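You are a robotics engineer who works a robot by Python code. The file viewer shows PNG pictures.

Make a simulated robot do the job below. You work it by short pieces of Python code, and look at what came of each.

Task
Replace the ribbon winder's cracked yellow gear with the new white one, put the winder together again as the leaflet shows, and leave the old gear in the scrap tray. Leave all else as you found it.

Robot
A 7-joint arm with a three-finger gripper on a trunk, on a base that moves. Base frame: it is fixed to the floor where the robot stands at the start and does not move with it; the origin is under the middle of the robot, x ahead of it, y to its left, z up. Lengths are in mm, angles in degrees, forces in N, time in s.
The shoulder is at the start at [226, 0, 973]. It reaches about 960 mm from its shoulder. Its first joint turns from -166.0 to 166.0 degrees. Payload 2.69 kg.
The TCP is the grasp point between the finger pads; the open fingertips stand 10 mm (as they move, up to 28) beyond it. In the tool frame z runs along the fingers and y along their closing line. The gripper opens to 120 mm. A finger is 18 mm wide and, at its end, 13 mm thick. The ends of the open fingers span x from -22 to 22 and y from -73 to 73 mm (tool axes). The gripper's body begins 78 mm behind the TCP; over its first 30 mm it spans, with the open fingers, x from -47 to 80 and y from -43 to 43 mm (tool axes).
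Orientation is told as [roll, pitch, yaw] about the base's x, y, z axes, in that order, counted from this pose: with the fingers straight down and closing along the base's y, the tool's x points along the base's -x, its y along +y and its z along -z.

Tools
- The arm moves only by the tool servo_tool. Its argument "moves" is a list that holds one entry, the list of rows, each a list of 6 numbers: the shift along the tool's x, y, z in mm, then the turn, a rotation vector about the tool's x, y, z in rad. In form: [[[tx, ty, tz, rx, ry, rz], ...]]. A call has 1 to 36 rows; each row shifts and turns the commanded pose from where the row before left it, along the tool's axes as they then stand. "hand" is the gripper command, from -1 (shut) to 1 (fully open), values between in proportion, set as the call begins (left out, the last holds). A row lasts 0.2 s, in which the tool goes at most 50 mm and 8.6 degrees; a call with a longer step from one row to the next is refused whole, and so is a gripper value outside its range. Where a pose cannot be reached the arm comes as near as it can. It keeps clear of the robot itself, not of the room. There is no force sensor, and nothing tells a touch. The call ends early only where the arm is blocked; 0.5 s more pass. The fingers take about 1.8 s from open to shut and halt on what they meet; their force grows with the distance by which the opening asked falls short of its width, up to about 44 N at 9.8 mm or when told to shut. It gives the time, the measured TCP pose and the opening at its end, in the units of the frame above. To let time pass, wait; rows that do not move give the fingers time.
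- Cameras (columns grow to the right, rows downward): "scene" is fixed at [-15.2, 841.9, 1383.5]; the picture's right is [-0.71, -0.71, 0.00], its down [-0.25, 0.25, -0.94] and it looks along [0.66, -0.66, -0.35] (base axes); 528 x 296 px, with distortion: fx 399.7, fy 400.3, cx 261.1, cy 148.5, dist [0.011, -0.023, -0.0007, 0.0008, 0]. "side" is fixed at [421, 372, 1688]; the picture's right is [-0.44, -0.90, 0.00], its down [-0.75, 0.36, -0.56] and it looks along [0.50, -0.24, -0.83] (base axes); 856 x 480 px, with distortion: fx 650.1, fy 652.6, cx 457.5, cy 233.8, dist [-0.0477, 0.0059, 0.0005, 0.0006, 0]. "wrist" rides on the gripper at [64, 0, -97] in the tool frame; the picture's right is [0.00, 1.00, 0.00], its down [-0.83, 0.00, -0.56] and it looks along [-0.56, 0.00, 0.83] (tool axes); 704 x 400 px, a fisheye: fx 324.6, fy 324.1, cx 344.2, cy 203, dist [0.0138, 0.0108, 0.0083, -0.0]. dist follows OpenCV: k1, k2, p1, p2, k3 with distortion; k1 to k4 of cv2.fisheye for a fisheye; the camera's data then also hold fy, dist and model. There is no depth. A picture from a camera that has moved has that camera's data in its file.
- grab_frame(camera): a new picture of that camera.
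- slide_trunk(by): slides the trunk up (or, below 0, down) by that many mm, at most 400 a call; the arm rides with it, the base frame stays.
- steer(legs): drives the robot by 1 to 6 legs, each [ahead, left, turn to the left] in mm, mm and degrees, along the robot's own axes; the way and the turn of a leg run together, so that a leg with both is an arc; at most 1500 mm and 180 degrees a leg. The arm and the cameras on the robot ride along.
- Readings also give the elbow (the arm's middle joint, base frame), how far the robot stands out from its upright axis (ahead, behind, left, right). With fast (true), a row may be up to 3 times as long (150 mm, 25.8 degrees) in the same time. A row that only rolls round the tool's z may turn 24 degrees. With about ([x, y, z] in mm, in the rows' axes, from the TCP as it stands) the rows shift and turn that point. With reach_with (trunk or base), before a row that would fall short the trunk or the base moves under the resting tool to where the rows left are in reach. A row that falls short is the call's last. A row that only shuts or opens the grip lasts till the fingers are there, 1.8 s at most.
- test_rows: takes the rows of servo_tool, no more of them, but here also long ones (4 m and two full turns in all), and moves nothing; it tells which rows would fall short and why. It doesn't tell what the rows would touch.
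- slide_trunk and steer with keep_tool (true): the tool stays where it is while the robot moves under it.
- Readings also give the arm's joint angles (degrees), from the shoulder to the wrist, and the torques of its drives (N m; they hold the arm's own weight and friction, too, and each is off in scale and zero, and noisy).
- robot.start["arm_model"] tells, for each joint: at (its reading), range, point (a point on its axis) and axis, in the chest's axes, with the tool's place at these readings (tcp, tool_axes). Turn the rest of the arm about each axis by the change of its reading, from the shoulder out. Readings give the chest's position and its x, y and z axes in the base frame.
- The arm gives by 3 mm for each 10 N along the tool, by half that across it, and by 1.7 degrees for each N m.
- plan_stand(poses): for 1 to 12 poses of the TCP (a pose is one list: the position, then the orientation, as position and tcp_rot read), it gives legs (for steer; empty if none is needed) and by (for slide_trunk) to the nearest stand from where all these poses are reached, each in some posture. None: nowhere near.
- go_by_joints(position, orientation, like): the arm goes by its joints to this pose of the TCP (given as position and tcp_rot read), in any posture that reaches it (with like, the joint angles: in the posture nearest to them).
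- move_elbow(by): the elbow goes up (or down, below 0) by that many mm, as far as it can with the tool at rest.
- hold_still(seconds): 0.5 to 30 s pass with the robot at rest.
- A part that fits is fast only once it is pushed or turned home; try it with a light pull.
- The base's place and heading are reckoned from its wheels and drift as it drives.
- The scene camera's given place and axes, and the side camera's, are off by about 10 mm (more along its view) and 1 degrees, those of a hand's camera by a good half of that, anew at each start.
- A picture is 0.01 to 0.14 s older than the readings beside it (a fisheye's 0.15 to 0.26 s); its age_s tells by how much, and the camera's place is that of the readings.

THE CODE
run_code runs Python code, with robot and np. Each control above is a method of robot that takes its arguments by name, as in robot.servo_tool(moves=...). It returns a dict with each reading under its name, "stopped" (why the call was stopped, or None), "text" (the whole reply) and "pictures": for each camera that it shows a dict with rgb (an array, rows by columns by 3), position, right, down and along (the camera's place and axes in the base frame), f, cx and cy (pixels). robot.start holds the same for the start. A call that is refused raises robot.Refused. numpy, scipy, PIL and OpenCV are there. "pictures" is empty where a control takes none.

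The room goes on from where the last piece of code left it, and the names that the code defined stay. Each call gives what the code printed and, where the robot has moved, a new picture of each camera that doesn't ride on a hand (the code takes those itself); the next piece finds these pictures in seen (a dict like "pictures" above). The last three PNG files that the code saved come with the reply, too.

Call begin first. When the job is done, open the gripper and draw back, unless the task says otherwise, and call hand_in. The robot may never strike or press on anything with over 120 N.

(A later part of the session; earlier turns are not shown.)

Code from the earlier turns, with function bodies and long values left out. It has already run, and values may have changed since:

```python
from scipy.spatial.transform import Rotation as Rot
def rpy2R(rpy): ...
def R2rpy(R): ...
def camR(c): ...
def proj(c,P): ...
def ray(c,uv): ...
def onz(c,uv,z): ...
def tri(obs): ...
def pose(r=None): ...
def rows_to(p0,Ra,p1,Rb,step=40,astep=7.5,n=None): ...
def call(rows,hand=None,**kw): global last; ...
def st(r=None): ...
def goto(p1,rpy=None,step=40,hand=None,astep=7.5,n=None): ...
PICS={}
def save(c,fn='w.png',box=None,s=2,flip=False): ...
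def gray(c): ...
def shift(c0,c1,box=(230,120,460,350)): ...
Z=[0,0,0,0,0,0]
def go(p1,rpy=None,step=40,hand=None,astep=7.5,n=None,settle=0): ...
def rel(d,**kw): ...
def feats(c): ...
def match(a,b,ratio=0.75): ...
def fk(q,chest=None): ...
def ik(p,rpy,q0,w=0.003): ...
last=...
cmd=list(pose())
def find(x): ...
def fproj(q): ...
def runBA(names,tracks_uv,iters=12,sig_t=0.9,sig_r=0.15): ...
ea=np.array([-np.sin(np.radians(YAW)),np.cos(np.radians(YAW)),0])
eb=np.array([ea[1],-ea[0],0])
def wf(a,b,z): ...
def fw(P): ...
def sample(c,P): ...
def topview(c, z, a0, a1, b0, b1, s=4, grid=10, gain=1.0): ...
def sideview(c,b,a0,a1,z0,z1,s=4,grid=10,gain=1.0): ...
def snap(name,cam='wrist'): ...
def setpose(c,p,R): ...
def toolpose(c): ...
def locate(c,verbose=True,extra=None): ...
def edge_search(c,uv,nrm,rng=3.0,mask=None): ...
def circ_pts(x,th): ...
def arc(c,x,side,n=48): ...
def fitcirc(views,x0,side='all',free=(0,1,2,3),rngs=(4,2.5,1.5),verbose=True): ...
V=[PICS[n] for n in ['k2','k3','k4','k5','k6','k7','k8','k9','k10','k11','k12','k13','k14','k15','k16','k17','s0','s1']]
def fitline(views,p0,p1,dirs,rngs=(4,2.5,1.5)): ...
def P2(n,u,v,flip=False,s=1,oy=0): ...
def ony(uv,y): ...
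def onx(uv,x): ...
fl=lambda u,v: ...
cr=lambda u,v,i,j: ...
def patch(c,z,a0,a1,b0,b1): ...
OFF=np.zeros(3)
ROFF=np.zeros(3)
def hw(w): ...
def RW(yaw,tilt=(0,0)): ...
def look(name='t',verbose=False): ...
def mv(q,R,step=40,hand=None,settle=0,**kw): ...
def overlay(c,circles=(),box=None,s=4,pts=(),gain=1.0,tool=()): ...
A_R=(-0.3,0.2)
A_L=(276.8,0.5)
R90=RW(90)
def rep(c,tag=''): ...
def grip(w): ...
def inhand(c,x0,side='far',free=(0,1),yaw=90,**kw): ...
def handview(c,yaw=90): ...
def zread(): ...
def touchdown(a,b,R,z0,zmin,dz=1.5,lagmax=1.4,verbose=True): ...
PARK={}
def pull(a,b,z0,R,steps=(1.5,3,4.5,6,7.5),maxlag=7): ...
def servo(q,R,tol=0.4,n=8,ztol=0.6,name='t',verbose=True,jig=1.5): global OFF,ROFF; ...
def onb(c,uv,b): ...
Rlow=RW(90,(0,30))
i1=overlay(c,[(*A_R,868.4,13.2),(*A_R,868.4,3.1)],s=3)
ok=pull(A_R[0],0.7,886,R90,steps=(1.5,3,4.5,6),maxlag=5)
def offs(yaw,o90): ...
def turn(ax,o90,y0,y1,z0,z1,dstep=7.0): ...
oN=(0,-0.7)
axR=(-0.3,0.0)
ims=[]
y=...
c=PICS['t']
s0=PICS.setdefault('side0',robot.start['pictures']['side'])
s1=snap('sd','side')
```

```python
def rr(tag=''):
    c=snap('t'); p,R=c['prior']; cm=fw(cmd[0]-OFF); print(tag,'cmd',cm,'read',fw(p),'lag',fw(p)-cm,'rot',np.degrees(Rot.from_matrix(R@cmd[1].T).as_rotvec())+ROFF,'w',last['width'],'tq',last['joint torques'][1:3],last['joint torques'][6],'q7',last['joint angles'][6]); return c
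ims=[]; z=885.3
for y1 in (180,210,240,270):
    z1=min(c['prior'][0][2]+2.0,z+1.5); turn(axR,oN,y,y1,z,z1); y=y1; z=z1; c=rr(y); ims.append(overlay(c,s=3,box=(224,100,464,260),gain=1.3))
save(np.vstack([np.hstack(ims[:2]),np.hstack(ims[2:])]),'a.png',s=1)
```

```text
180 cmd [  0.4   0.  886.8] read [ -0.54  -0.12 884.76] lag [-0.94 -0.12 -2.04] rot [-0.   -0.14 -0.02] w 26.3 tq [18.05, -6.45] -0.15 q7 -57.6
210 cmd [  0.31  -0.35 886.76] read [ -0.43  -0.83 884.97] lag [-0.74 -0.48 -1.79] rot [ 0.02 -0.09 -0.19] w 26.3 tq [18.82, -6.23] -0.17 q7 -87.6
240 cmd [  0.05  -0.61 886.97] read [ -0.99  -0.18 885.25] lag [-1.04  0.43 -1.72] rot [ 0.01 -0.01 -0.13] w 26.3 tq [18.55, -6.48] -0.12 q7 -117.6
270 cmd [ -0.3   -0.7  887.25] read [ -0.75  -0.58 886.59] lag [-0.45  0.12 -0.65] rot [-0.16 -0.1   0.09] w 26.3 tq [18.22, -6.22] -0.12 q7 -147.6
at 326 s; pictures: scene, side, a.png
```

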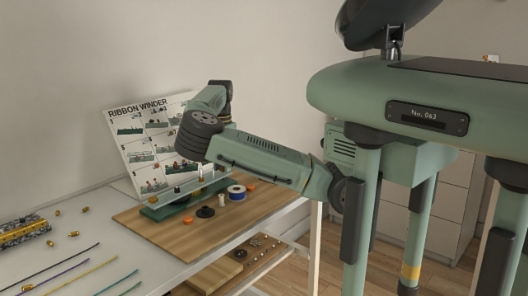

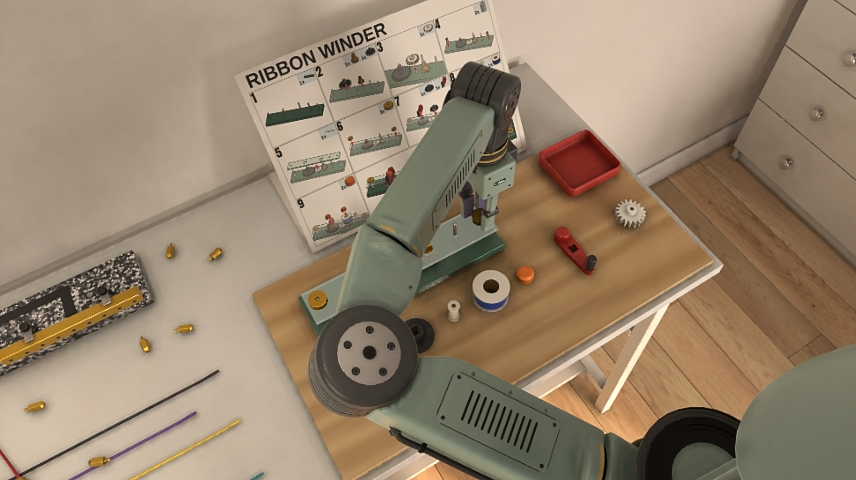

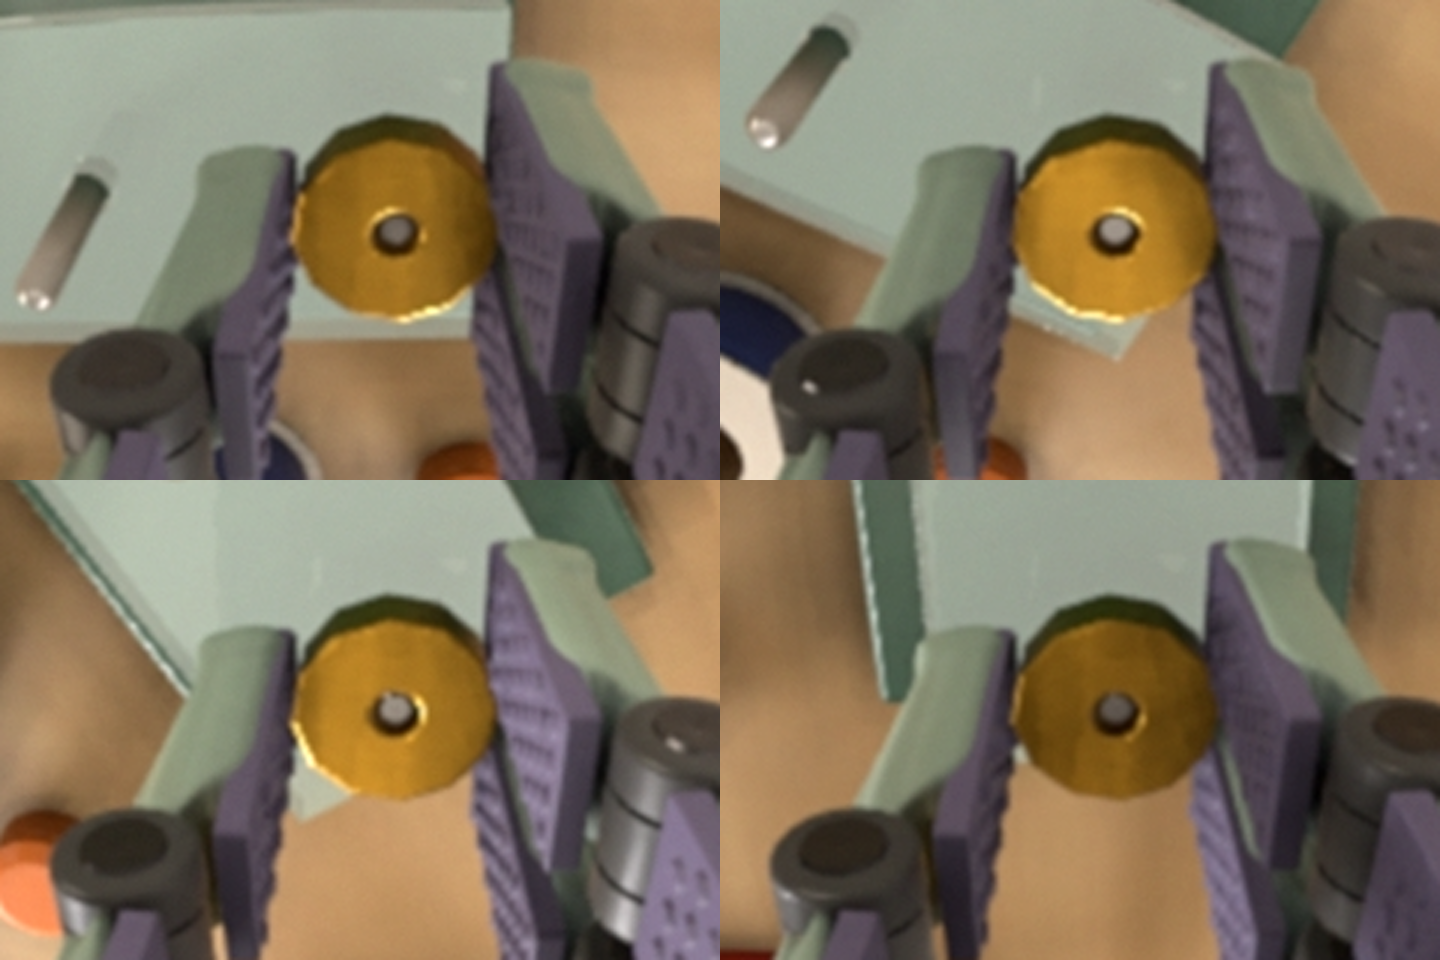

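```python
turn(axR,oN,270,270.1,z,885.6); grip(33)
turn(axR,oN,270,90,885.6,886,dstep=20); y=90
c=servo((A_R[0],0.7,886),R90,name='nutR_2')
for n in ('nutR_pre','nutR_2'):
    print(n,end=' '); fitcirc([PICS[n]],(-0.4,0.1,868.4,13.1),'far',free=(1,2),rngs=(2.5,1.5))
    print(n,end=' '); fitcirc([PICS[n]],(-0.4,0.1,859.5,13.1),'near',free=(1,2),rngs=(2.5,1.5))
save(np.hstack([topview(PICS[n],866,-25,25,-25,25,s=14,grid=5,gain=1.5) for n in ('nutR_pre','nutR_2')]),'a.png',s=1)
```

```text
servo it 3 at [ -0.1    0.79 886.17] rot err [-0.1   0.07 -0.13] OFF [ 1.46  0.36 -0.78] [-0.07 -0.07 -0.35]
nutR_pre [ -0.4    0.45 868.57  13.1 ] n 23 med 0.29
nutR_pre [ -0.4    0.09 857.52  13.1 ] n 24 med 0.35
nutR_2 [ -0.4    0.43 869.25  13.1 ] n 23 med 0.33
nutR_2 [ -0.4    0.03 858.26  13.1 ] n 24 med 0.3
at 334 s; pictures: scene, side, a.png
```

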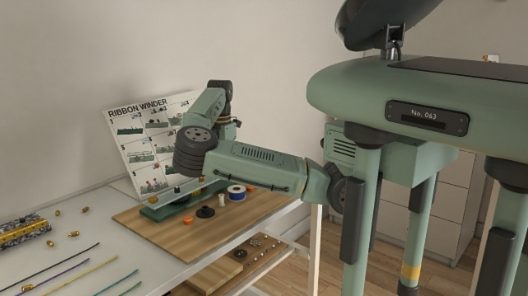

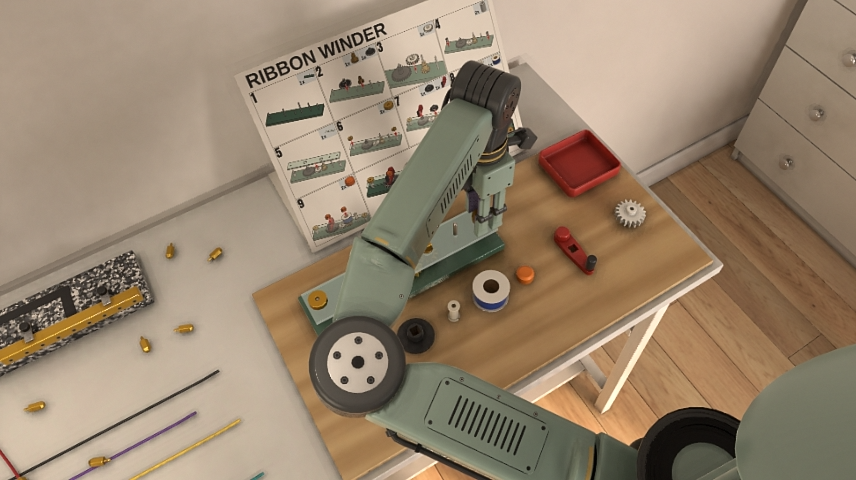

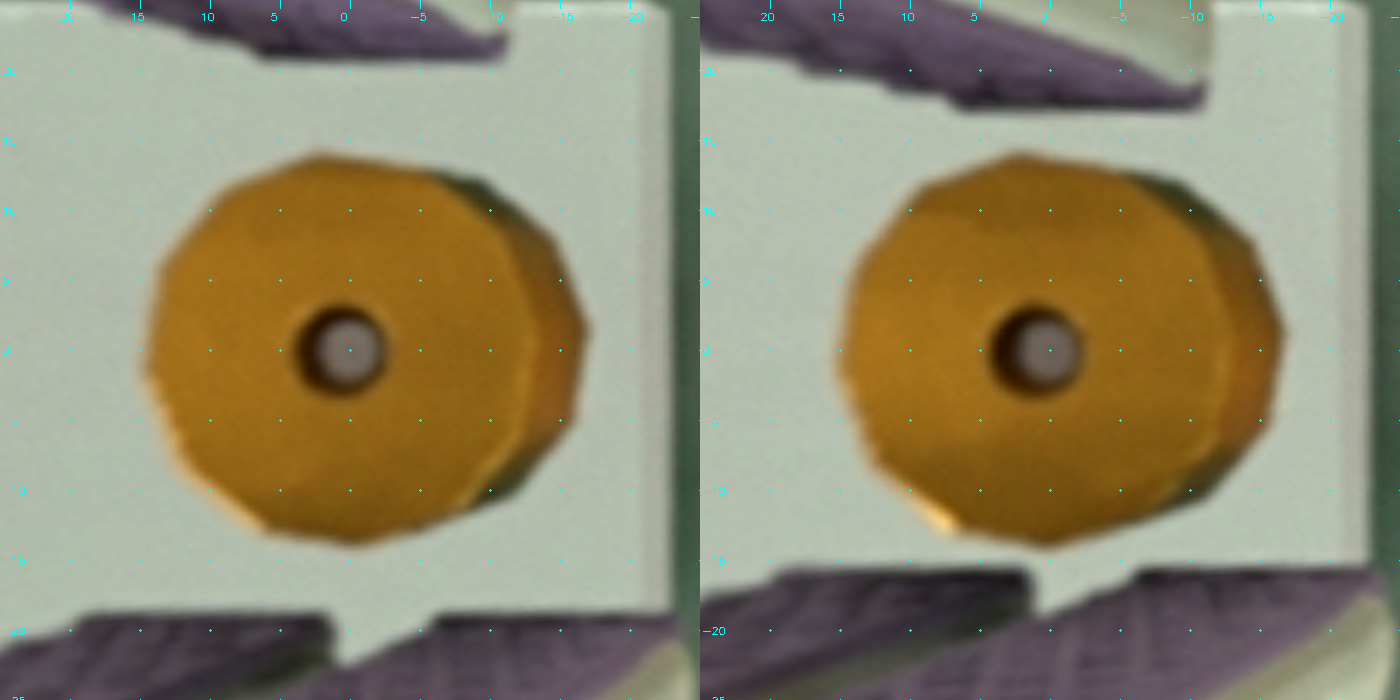

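```python
def nut_top(c,ax,zguess):
    x=fitcirc([c],(ax[0]-0.1,ax[1]+0.3,zguess,13.1),'far',free=(1,2),rngs=(2.5,1.5),verbose=False); return x[2]
def unscrew(ax,ztop,nmax,tag):
    for k in range(nmax):
        z0=ztop+17.3
        c=servo((ax[0],ax[1]+0.7,z0+0.7),R90,tol=0.55,verbose=False); ztop=nut_top(c,ax,ztop)
        grip(15); c=look(); zg=c['loc'][0][2]; zr=c['prior'][0][2]
        turn(ax,oN,90,270,zg+1.2,zg+2.0,dstep=8)
        c=look(); z1=c['loc'][0][2]; r1=c['prior'][0][2]
        mv((ax[0],ax[1]-0.7,zg+5.0),RW(270),settle=1); c=look(); z2=c['loc'][0][2]; r2=c['prior'][0][2]
        print(tag,k,'top',round(ztop,2),'w',last['width'],'grip z',round(zg,2),round(zr,2),'after turn',round(z1,2),round(r1,2),'pulled',round(z2,2),round(r2,2))
        if r2-zr>2.6: return True,ztop,zg
        mv((ax[0],ax[1]-0.7,zg+1.2),RW(270)); grip(33)
        ztop+=0.72
        turn(ax,oN,270,90,zg+1.2,ztop+18,dstep=20)
    return False,ztop,zg
free,ztR,zg=unscrew(axR,869.25,4,'R'); print(free)
save(overlay(look(),s=4),'a.png',s=1)
```

```text
R 0 top 869.55 w 26.4 grip z 886.7 887.05 after turn 887.16 887.05 pulled 887.06 887.04
!! off by [-0.51  0.33 -5.09] 0.69 None
R 1 top 870.04 w 26.3 grip z 887.61 887.14 after turn 888.27 888.36 pulled 888.14 888.38
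!! off by [-2.61  1.09 -6.86] 0.45 None
R 2 top 870.55 w 26.5 grip z 888.63 888.41 after turn 889.97 888.89 pulled 889.28 888.89
!! off by [-2.61  1.09 -3.06] 0.4 None
!! off by [-1.5   0.54 -4.49] 0.62 None
!! off by [-1.61  1.38 -6.42] 0.85 None
R 3 top 871.22 w 26.3 grip z 888.78 888.75 after turn 890.05 889.76 pulled 889.31 889.77
False
at 394 s; pictures: scene, side, a.png
```

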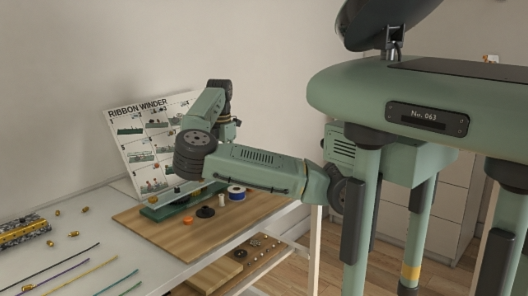

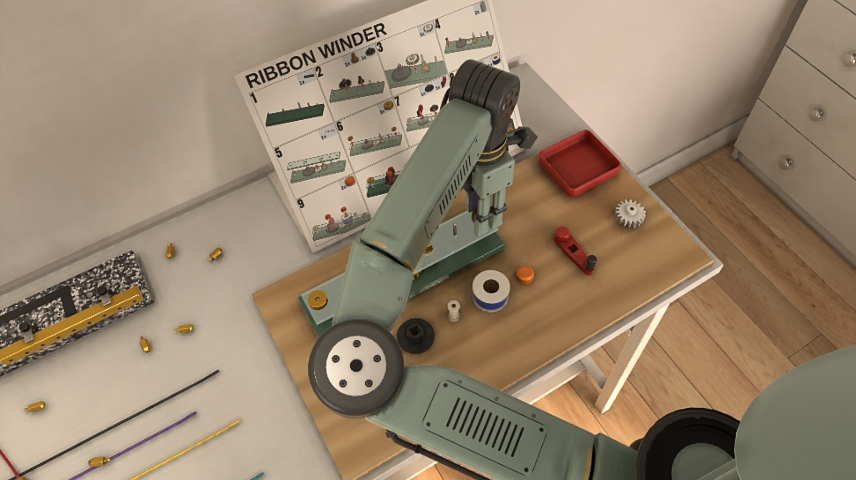

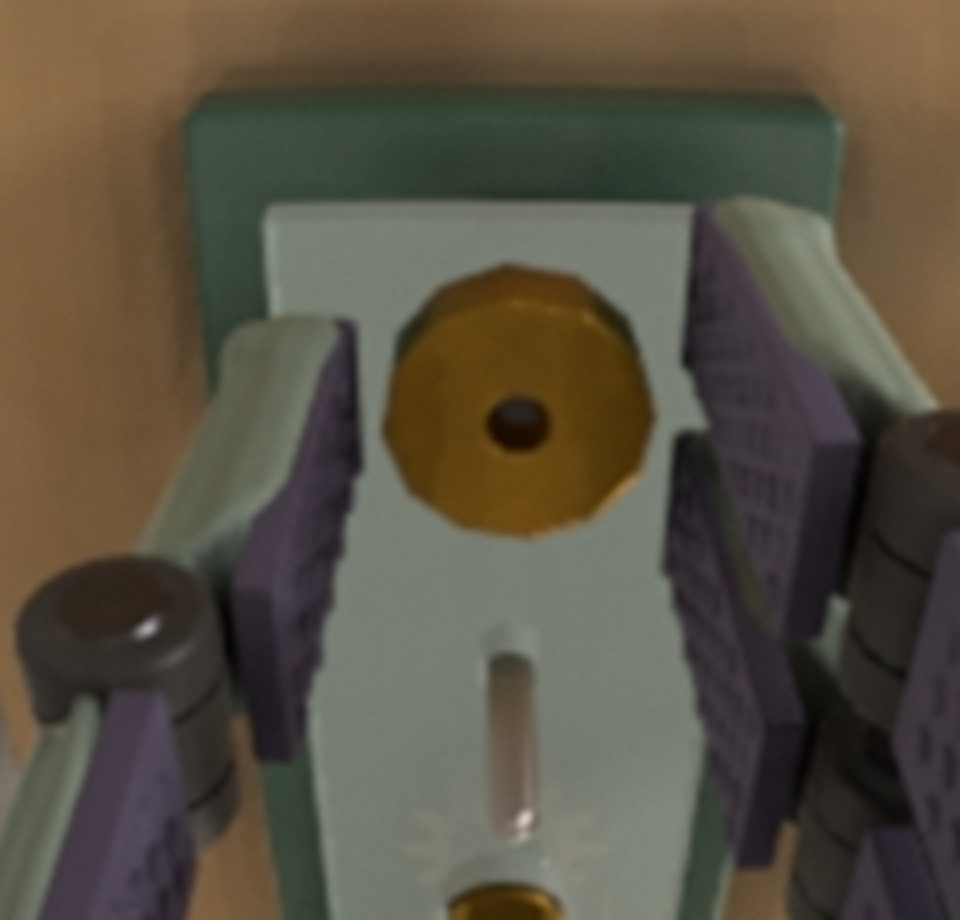

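```python
def unscrew(ax,ztop,nmax,tag):
    for k in range(nmax):
        z0=ztop+17.3
        c=servo((ax[0],ax[1]+0.7,z0+0.7),R90,tol=0.6,verbose=False); ztop=nut_top(c,ax,ztop)
        grip(15); c=look(); zg=c['loc'][0][2]; zr=c['prior'][0][2]
        turn(ax,oN,90,270,zg+0.8,zg+1.6,dstep=8)
        c=look(); z1=c['loc'][0][2]; r1=c['prior'][0][2]
        mv((ax[0],ax[1]-0.7,zg+3.8),RW(270),settle=1); c=look(); z2=c['loc'][0][2]; r2=c['prior'][0][2]
        print(tag,k,'top',round(ztop,2),'w',last['width'],'grip z',round(zg,2),round(zr,2),'after turn',round(z1,2),round(r1,2),'pulled',round(z2,2),round(r2,2))
        if (r2+z2)/2-(zr+zg)/2>2.0: return True,ztop,zg
        mv((ax[0],ax[1]-0.7,zg+0.8),RW(270)); grip(33)
        ztop+=0.62
        turn(ax,oN,270,90,zg+0.8,ztop+18,dstep=20)
    return False,ztop,zg
free,ztR,zg=unscrew(axR,871.85,6,'R'); print(free)
save(overlay(look(),s=4),'a.png',s=1)
```

```text
!! off by [-2.4   1.13 -5.18] 0.46 None
!! off by [-2.65  1.64 -4.55] 0.49 None
!! off by [-2.25  0.04 -4.65] 0.49 None
!! off by [-1.76  1.2  -7.63] 0.49 None
R 0 top 871.73 w 26.8 grip z 889.63 889.16 after turn 889.99 889.84 pulled 889.94 889.9
!! off by [-1.86  1.2  -4.73] 0.41 None
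!! off by [-2.25  1.54 -5.15] 0.48 None
!! off by [-2.36  0.52 -4.81] 0.48 None
!! off by [-3.16  0.72 -4.71] 0.47 None
!! off by [-2.86  0.98 -7.37] 1.09 None
R 1 top 871.98 w 26.6 grip z 890.11 889.84 after turn 891.35 891.46 pulled 890.87 891.51
!! off by [-2.96  0.98 -4.47] 1.13 None
!! off by [-3.16  1.52 -6.36] 0.7 None
!! off by [-1.86  2.97 -4.16] 0.88 None
!! off by [-2.56  2.77 -5.56] 0.88 None
!! off by [-4.86  1.81 -6.51] 0.99 None
!! off by [-2.36  1.51 -5.31] 0.99 None
!! off by [-3.33  0.74 -5.2 ] 0.7 None
!! off by [-1.43  1.34 -4.3 ] 0.62 None
!! off by [-3.54 -0.71 -7.75] 1.09 None
R 2 top 872.75 w 26.4 grip z 890.75 890.57 after turn 891.9 890.94 pulled 891.2 891.0
!! off by [-3.54 -0.71 -4.85] 1.09 None
!! off by [-2.23  1.84 -4.97] 0.84 None
!! off by [-2.61  1.79 -6.32] 0.87 None
!! off by [-3.21  2.09 -4.92] 0.87 None
!! off by [-3.62  0.94 -8.05] 1.0 None
R 3 top 873.14 w 26.6 grip z 890.8 890.71 after turn 891.99 890.82 pulled 891.17 892.21
!! off by [-2.92  0.24 -6.85] 0.98 None
!! off by [-4.81  1.69 -6.31] 0.67 None
!! off by [-3.88  2.94 -6.54] 0.68 None
!! off by [-3.08  2.14 -7.84] 0.69 None
!! off by [-2.99  2.39 -8.81] 0.97 None
R 4 top 873.8 w 26.4 grip z 890.92 890.77 after turn 890.96 891.7 pulled 892.82 893.78
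True
at 455 s; pictures: scene, side, a.png
```

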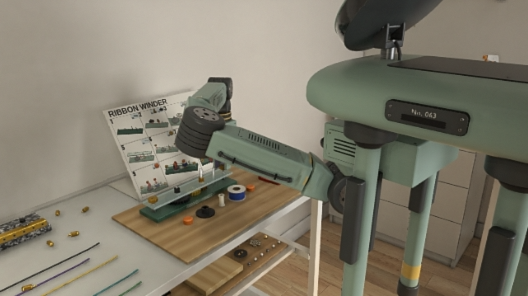

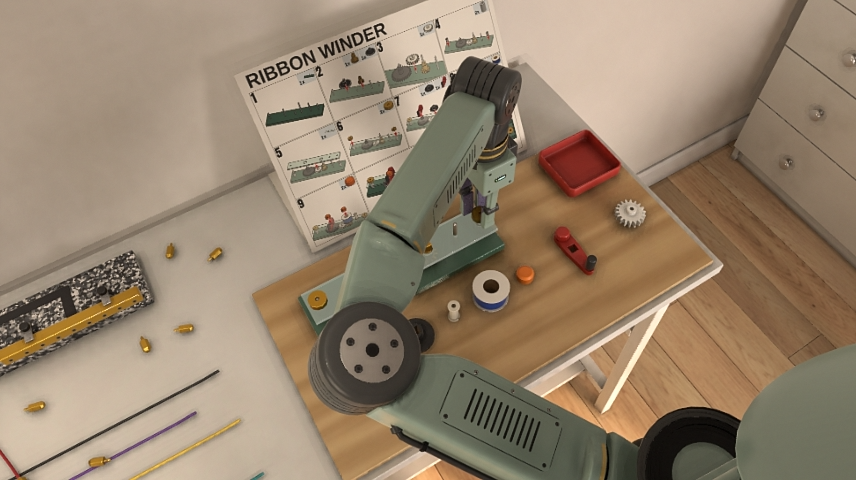

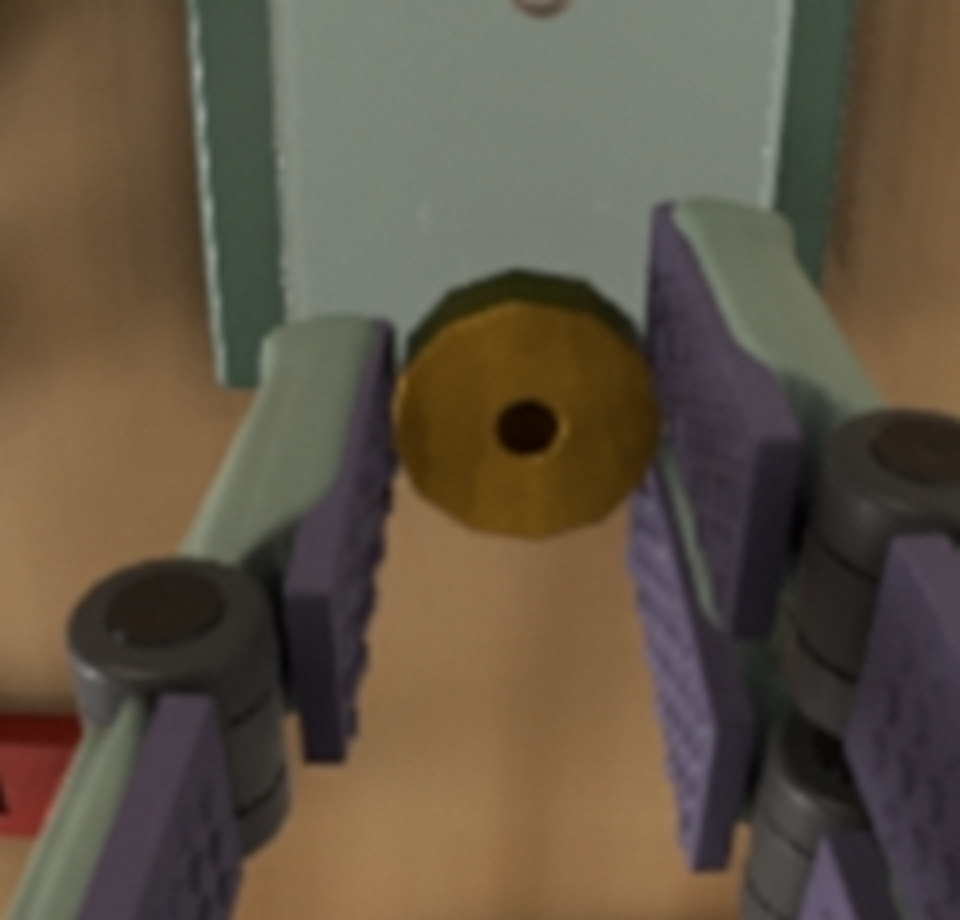

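```python
def fold():
    global OFF,ROFF
    cmd[0]=cmd[0]-OFF; cmd[1]=Rot.from_rotvec(-np.radians(ROFF)).as_matrix()@cmd[1]; OFF=np.zeros(3); ROFF=np.zeros(3)
print(OFF,ROFF); fold()
_servo=servo
def servo(*a,**k):
    c=_servo(*a,**k); fold(); return c
for z in (897,900,904):
    mv((axR[0],axR[1]-0.7,z),RW(270),step=3,settle=1); c=rr(z); c=look(); rep(c)
    if z-c['prior'][0][2]>4: break
save(overlay(c,s=4),'a.png',s=1)
```

```text
[ 4.03 -2.25  6.48] [ 0.02 -0.05 -0.75]
897 cmd [ -0.3  -0.7 897. ] read [ -0.48  -0.85 895.69] lag [-0.18 -0.15 -1.31] rot [ 0.08 -0.16  0.24] w 26.4 tq [18.38, -6.85] -0.09 q7 -147.3
 cmd [ -0.3  -0.7 897. ] at [  0.07  -0.82 894.77] lag [ 0.37 -0.12 -2.23] rot [-0.02 -0.14  0.27] w 26.4 tq [18.38, -6.85] -0.09
900 cmd [ -0.3  -0.7 900. ] read [ -0.26  -0.08 899.09] lag [ 0.04  0.62 -0.91] rot [ 0.09 -0.12  0.25] w 26.4 tq [18.38, -7.29] -0.09 q7 -147.2
 cmd [ -0.3  -0.7 900. ] at [  0.01  -0.86 897.51] lag [ 0.31 -0.16 -2.49] rot [ 0.01 -0.08  0.3 ] w 26.4 tq [18.38, -7.29] -0.09
904 cmd [ -0.3  -0.7 904. ] read [ -0.52   0.28 902.71] lag [-0.22  0.98 -1.29] rot [ 0.07 -0.13  0.25] w 26.4 tq [18.79, -6.77] -0.09 q7 -147.1
 cmd [ -0.3  -0.7 904. ] at [ -0.22  -1.33 901.76] lag [ 0.08 -0.63 -2.24] rot [-0.01 -0.13  0.26] w 26.4 tq [18.79, -6.77] -0.09
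at 456 s; pictures: scene, side, a.png
```

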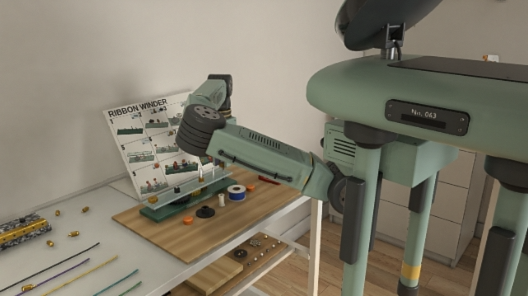

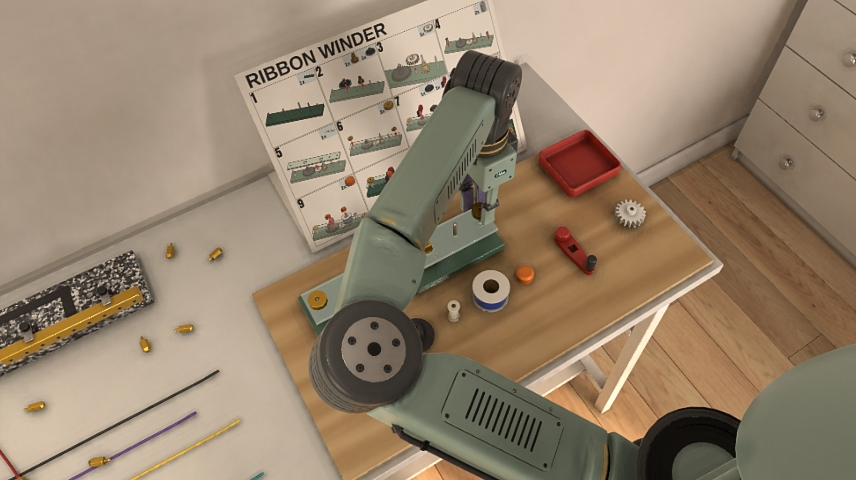

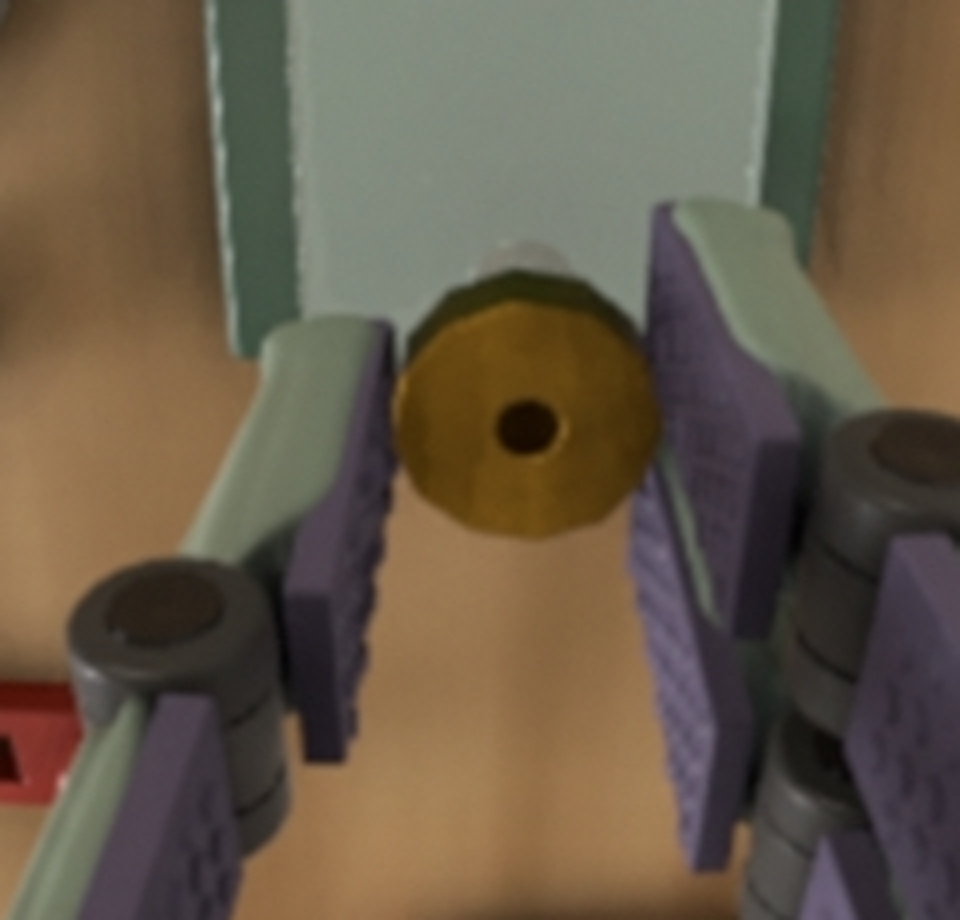

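```python
mv((axR[0],-0.7,945),RW(270),step=10); mv((axR[0],0,945),RW(180)); mv((axR[0],0.7,945),R90,settle=1); c=look('nutR_up'); xn=inhand(c,(0,-0.7,-17.2,3.15),'all',rngs=(2.5,1.5))
i0=overlay(c,s=3,box=(224,30,464,260))
mv((-65,-15,945),R90); mv((-65,-15,856),R90,step=25); c=servo((-65,-15,852),R90,tol=1.0)
c=touchdown(-65,-15,R90,846.5,837,dz=1.5,lagmax=1.0); rep(c); zc=c['loc'][0][2]
mv((-65,-15,zc),R90); grip(28); grip(38); c=look('nutR_rel'); x=inhand(c,(0,-0.7,-17.2,3.15),'all',rngs=(2.5,1.5)); i1=overlay(c,s=3,box=(224,30,464,260))
PARK['nutR']=fw(c['loc'][0])+x[:3]; print(PARK['nutR'])
mv((-65,-15,875),R90,step=8); mv((-65,-15,945),R90); mv((A_L[0],0.7,945),R90,hand=hw(40)); c=servo((A_L[0],0.9,915),R90,tol=0.6,name='nutL1'); locate(c)
print('nutL hole',end=' '); fitcirc([c],(*A_L,868.5,3.1),'far',free=(0,1),rngs=(2.5,1.5)); fitcirc(V,(*A_L,868.5,3.1),'far',free=(0,1),rngs=(2.5,1.5))
save(np.hstack([i0,i1]),'a.png',s=1); save(c,'b.png')
```

```text
[ -0.45  -1.03 -17.2    3.15] n 48 med 0.07
servo it 4 at [-65.11 -15.13 851.61] rot err [ 0.11  0.07 -0.  ] OFF [-0.68 -0.29  0.34] [-0.08 -0.17 -0.33]
touchdown [(846.5, 846.0), (845.0, 844.23), (843.5, 843.19), (842.0, 843.12)]
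 cmd [-65. -15. 842.] at [-65.35 -15.23 843.12] lag [-0.35 -0.23  1.12] rot [-0.16 -0.11 -0.01] w 26.4 tq [17.23, -6.1] -0.11
[  0.08  -1.05 -17.2    3.15] n 48 med 0.15
[-65.23 -16.37 825.03]
servo it 5 at [276.25   0.69 914.89] rot err [0.06 0.21 0.1 ] OFF [ 0.39 -0.28  0.21] [0.11 0.28 0.11]
locate n 27 / 31 d [-0.24  0.55  0.88  0.   -0.   -0.04] sd [0.24 0.18 0.29]
nutL hole [275.46   1.01 868.5    3.1 ] n 21 med 0.23
[273.54   0.28 868.5    3.1 ] n 343 med 0.49
at 486 s; pictures: scene, side, a.png, b.png
```

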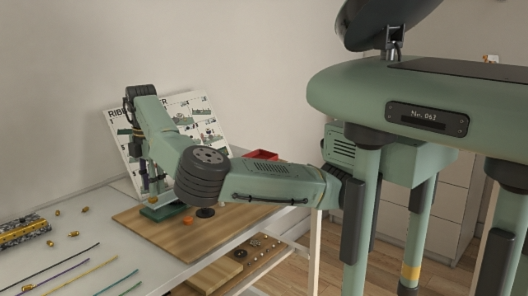

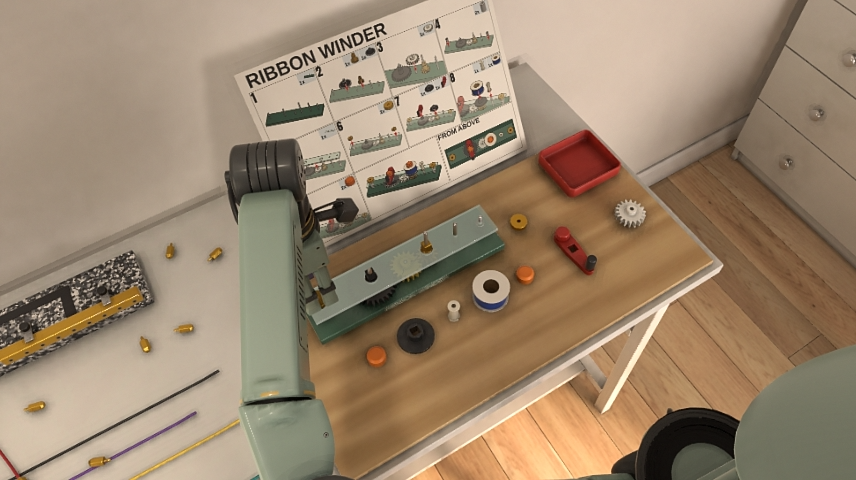

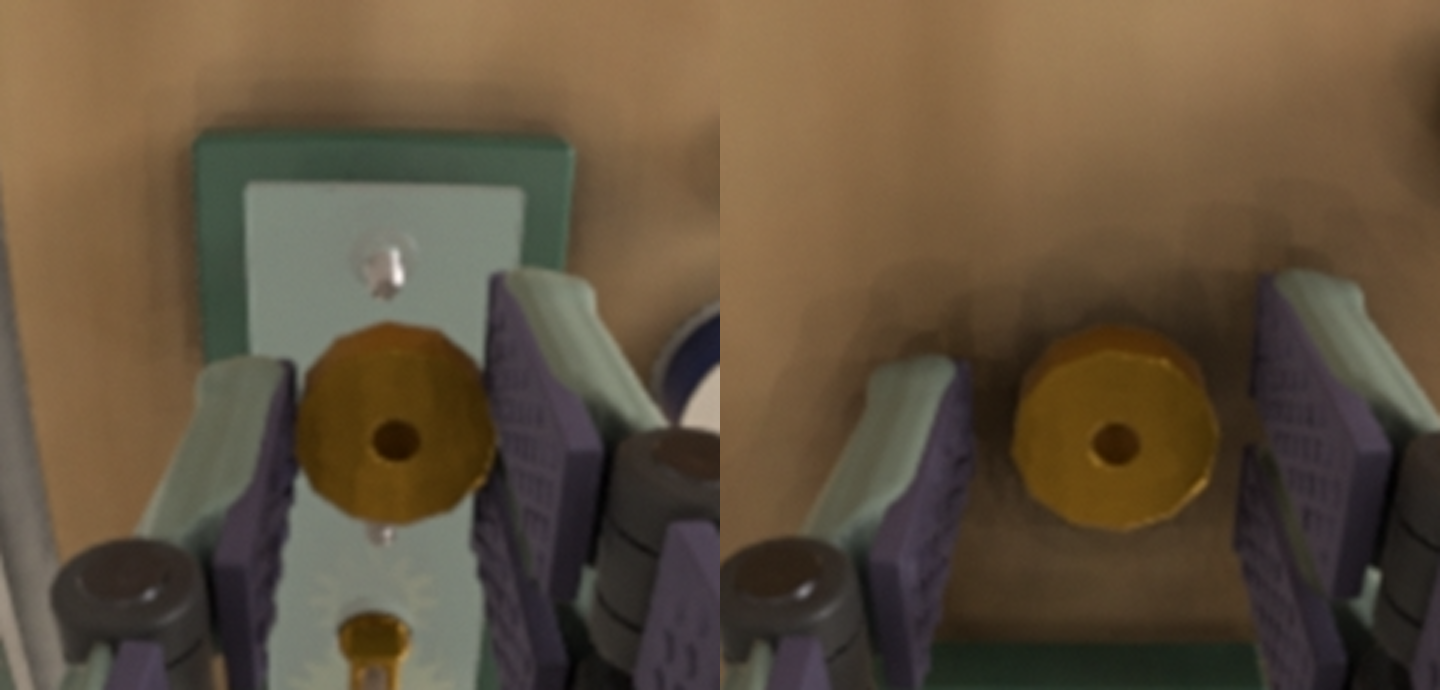

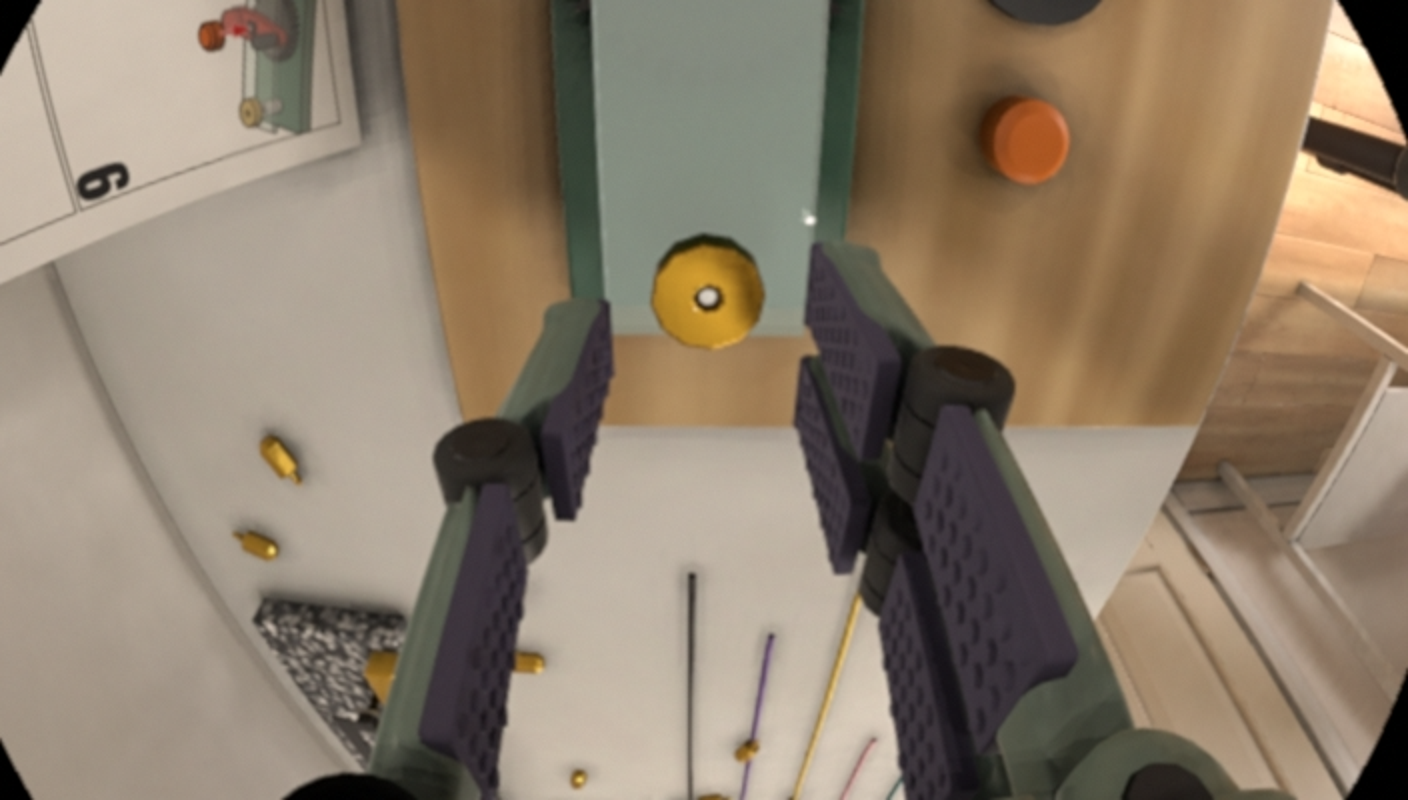

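```python
c=servo((A_L[0],1.0,886.3),R90,tol=0.6,name='nutL_pre'); locate(c)
def nutfit(c,zrel):
    a=inhand(c,(0,-0.7,zrel,13.1),'far',rngs=(3,1.5),verbose=False); b=inhand(c,(0,-0.7,zrel-10.9,13.1),'near',rngs=(3,1.5),verbose=False); return a,b
for n in ('nutR_pre','nutL_pre'):
    p=fw(PICS[n]['loc'][0]); a,b=nutfit(PICS[n],868.5-p[2]); print(n,p,a,b,p[:2]+a[:2],p[:2]+b[:2])
save(np.hstack([topview(PICS[n],868.5,a-25,a+25,-25,25,s=14,grid=5,gain=1.3) for n,a in (('nutL_pre',275),('k12',275))]),'a.png',s=1)
```

```text
servo it 1 at [276.97   0.66 886.79] rot err [-0.33 -0.19  0.01] OFF [ 0.63 -0.02  0.72] [0.02 0.05 0.01]
locate n 19 / 23 d [-0.37  1.19  0.33 -0.03  0.03  0.09] sd [0.26 0.17 0.33]
nutR_pre [ -0.08   0.99 886.16] [ -0.18  -0.53 -17.66  13.1 ] [ -0.25  -0.9  -28.56  13.1 ] [-0.26  0.47] [-0.33  0.09]
nutL_pre [276.97   0.66 886.79] [ -0.26   0.17 -18.29  13.1 ] [ -0.22  -0.48 -29.19  13.1 ] [276.72   0.83] [276.76   0.18]
at 488 s; pictures: scene, side, a.png
```

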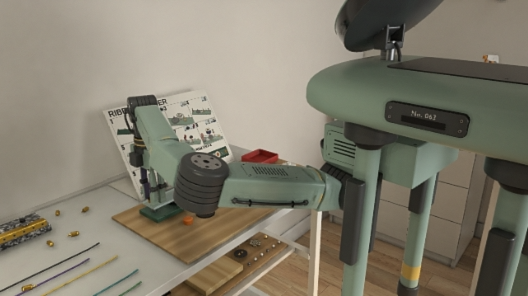

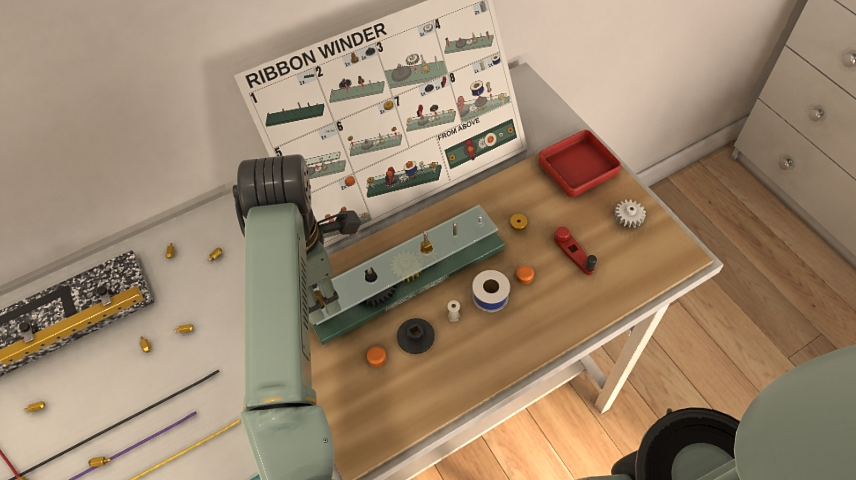

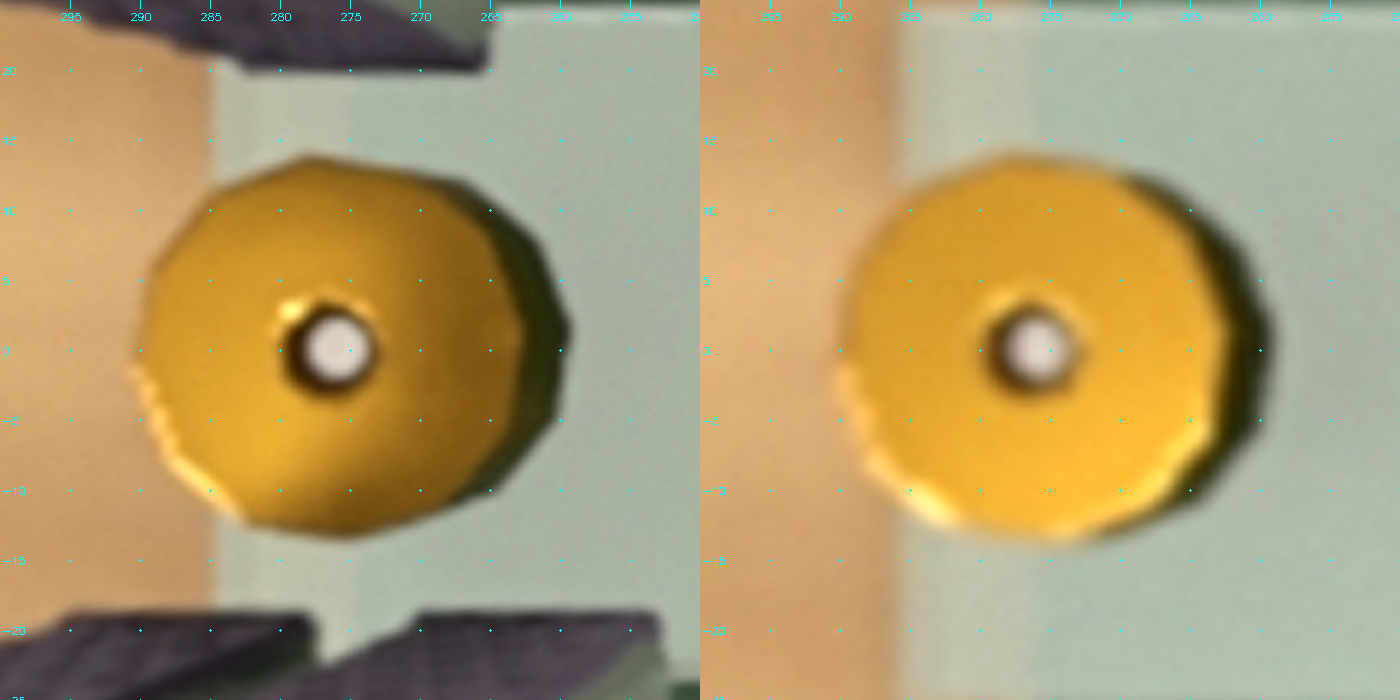

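```python
axL=(276.6,0.2); axR=(-0.4,0.1)
def unscrew(ax,ztop,nmax,tag,test=True):
    for k in range(nmax):
        z0=ztop+17.3
        c=servo((ax[0],ax[1]+0.7,z0+0.7),R90,tol=0.65,verbose=False); zt=nut_top(c,ax,ztop)
        grip(15); c=look(); zg=c['loc'][0][2]; zr=c['prior'][0][2]
        turn(ax,oN,90,270,zg+0.5,zg+1.2,dstep=8)
        c=look(); z1=c['loc'][0][2]; r1=c['prior'][0][2]; z2=r2=0
        if test:
            mv((ax[0],ax[1]-0.7,zg+4),RW(270),settle=1); c=look(); z2=c['loc'][0][2]; r2=c['prior'][0][2]
        print(tag,k,'top',round(zt,2),'w',last['width'],'grip z',round(zg,2),round(zr,2),'after turn',round(z1,2),round(r1,2),'pulled',round(z2,2),round(r2,2))
        if test:
            if (r2+z2)/2-(zr+zg)/2>2.0: return True,ztop,zg
            mv((ax[0],ax[1]-0.7,zg+0.8),RW(270))
        grip(33); ztop+=0.6
        turn(ax,oN,270,90,zg+1,ztop+18,dstep=20)
    return False,ztop,zg
free,ztL,zg=unscrew(axL,868.5,7,'L',test=False); print(free,ztL)
save(overlay(look(),s=4),'a.png',s=1)
```

```text
L 0 top 869.65 w 26.4 grip z 886.07 886.46 after turn 886.29 886.13 pulled 0 0
L 1 top 869.79 w 26.4 grip z 886.42 887.07 after turn 887.4 887.27 pulled 0 0
L 2 top 870.92 w 26.3 grip z 886.93 886.71 after turn 887.95 887.85 pulled 0 0
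L 3 top 870.69 w 26.3 grip z 887.34 887.17 after turn 888.55 888.4 pulled 0 0
L 4 top 871.77 w 26.6 grip z 888.23 888.4 after turn 888.75 888.21 pulled 0 0
L 5 top 871.68 w 26.2 grip z 888.89 889.05 after turn 890.1 889.53 pulled 0 0
L 6 top 872.69 w 26.4 grip z 889.39 889.8 after turn 890.05 890.3 pulled 0 0
False 872.7000000000002
at 571 s; pictures: scene, side, a.png
```

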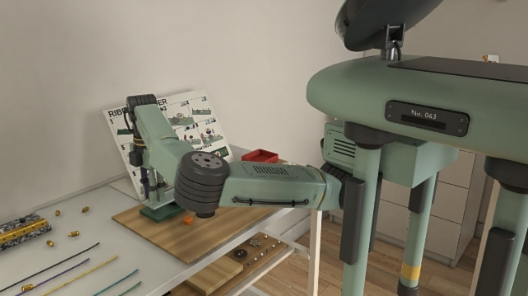

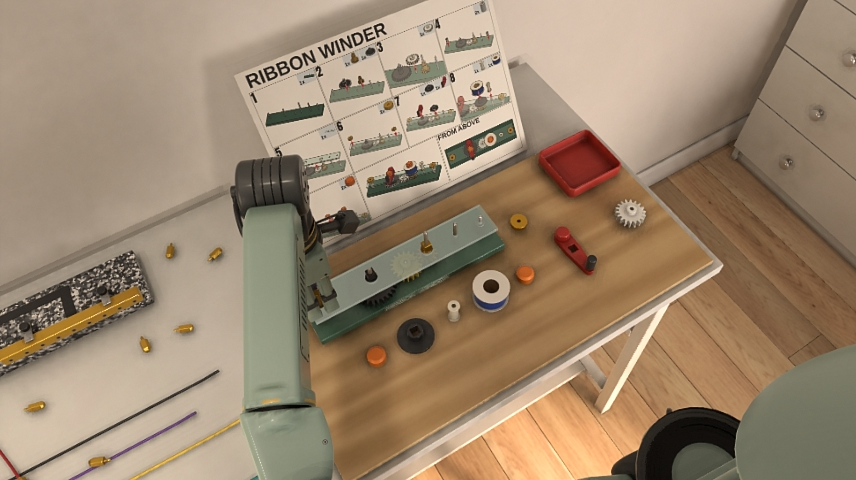

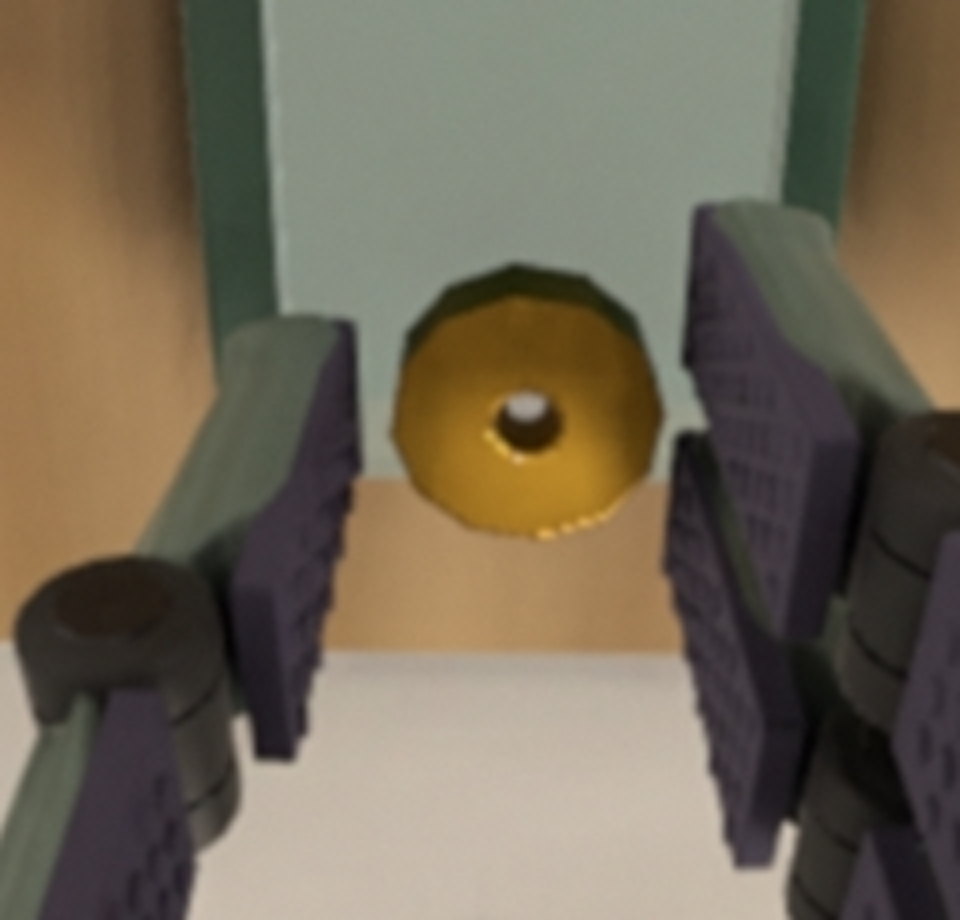

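```python
free,ztL,zg=unscrew(axL,872.6,5,'L',test=True); print(free,ztL)
if free:
    for z in (897,900,904):
        mv((axL[0],axL[1]-0.7,z),RW(270),step=3,settle=1); c=rr(z)
        if z-c['prior'][0][2]>4: break
save(overlay(look(),s=4),'a.png',s=1)
```

```text
L 0 top 872.93 w 26.3 grip z 890.03 890.69 after turn 890.95 890.63 pulled 890.59 890.65
L 1 top 873.0 w 26.6 grip z 890.27 890.38 after turn 890.21 889.98 pulled 891.2 892.01
L 2 top 872.82 w 26.7 grip z 891.15 891.7 after turn 891.23 891.31 pulled 891.95 893.12
L 3 top 874.42 w 26.6 grip z 892.07 891.8 after turn 892.46 891.9 pulled 893.77 895.25
True 874.4000000000001
897 cmd [276.6  -0.5 897. ] read [276.37   0.23 895.81] lag [-0.23  0.73 -1.19] rot [0.15 0.01 0.16] w 26.6 tq [20.56, -7.05] -0.08 q7 -110.8
900 cmd [276.6  -0.5 900. ] read [276.63   0.26 898.79] lag [ 0.03  0.76 -1.21] rot [0.15 0.08 0.14] w 26.6 tq [20.74, -7.03] -0.1 q7 -111.2
904 cmd [276.6  -0.5 904. ] read [277.17  -0.83 903.28] lag [ 0.57 -0.33 -0.72] rot [ 0.18 -0.07  0.19] w 26.6 tq [20.38, -7.3] -0.11 q7 -111.1
at 622 s; pictures: scene, side, a.png
```

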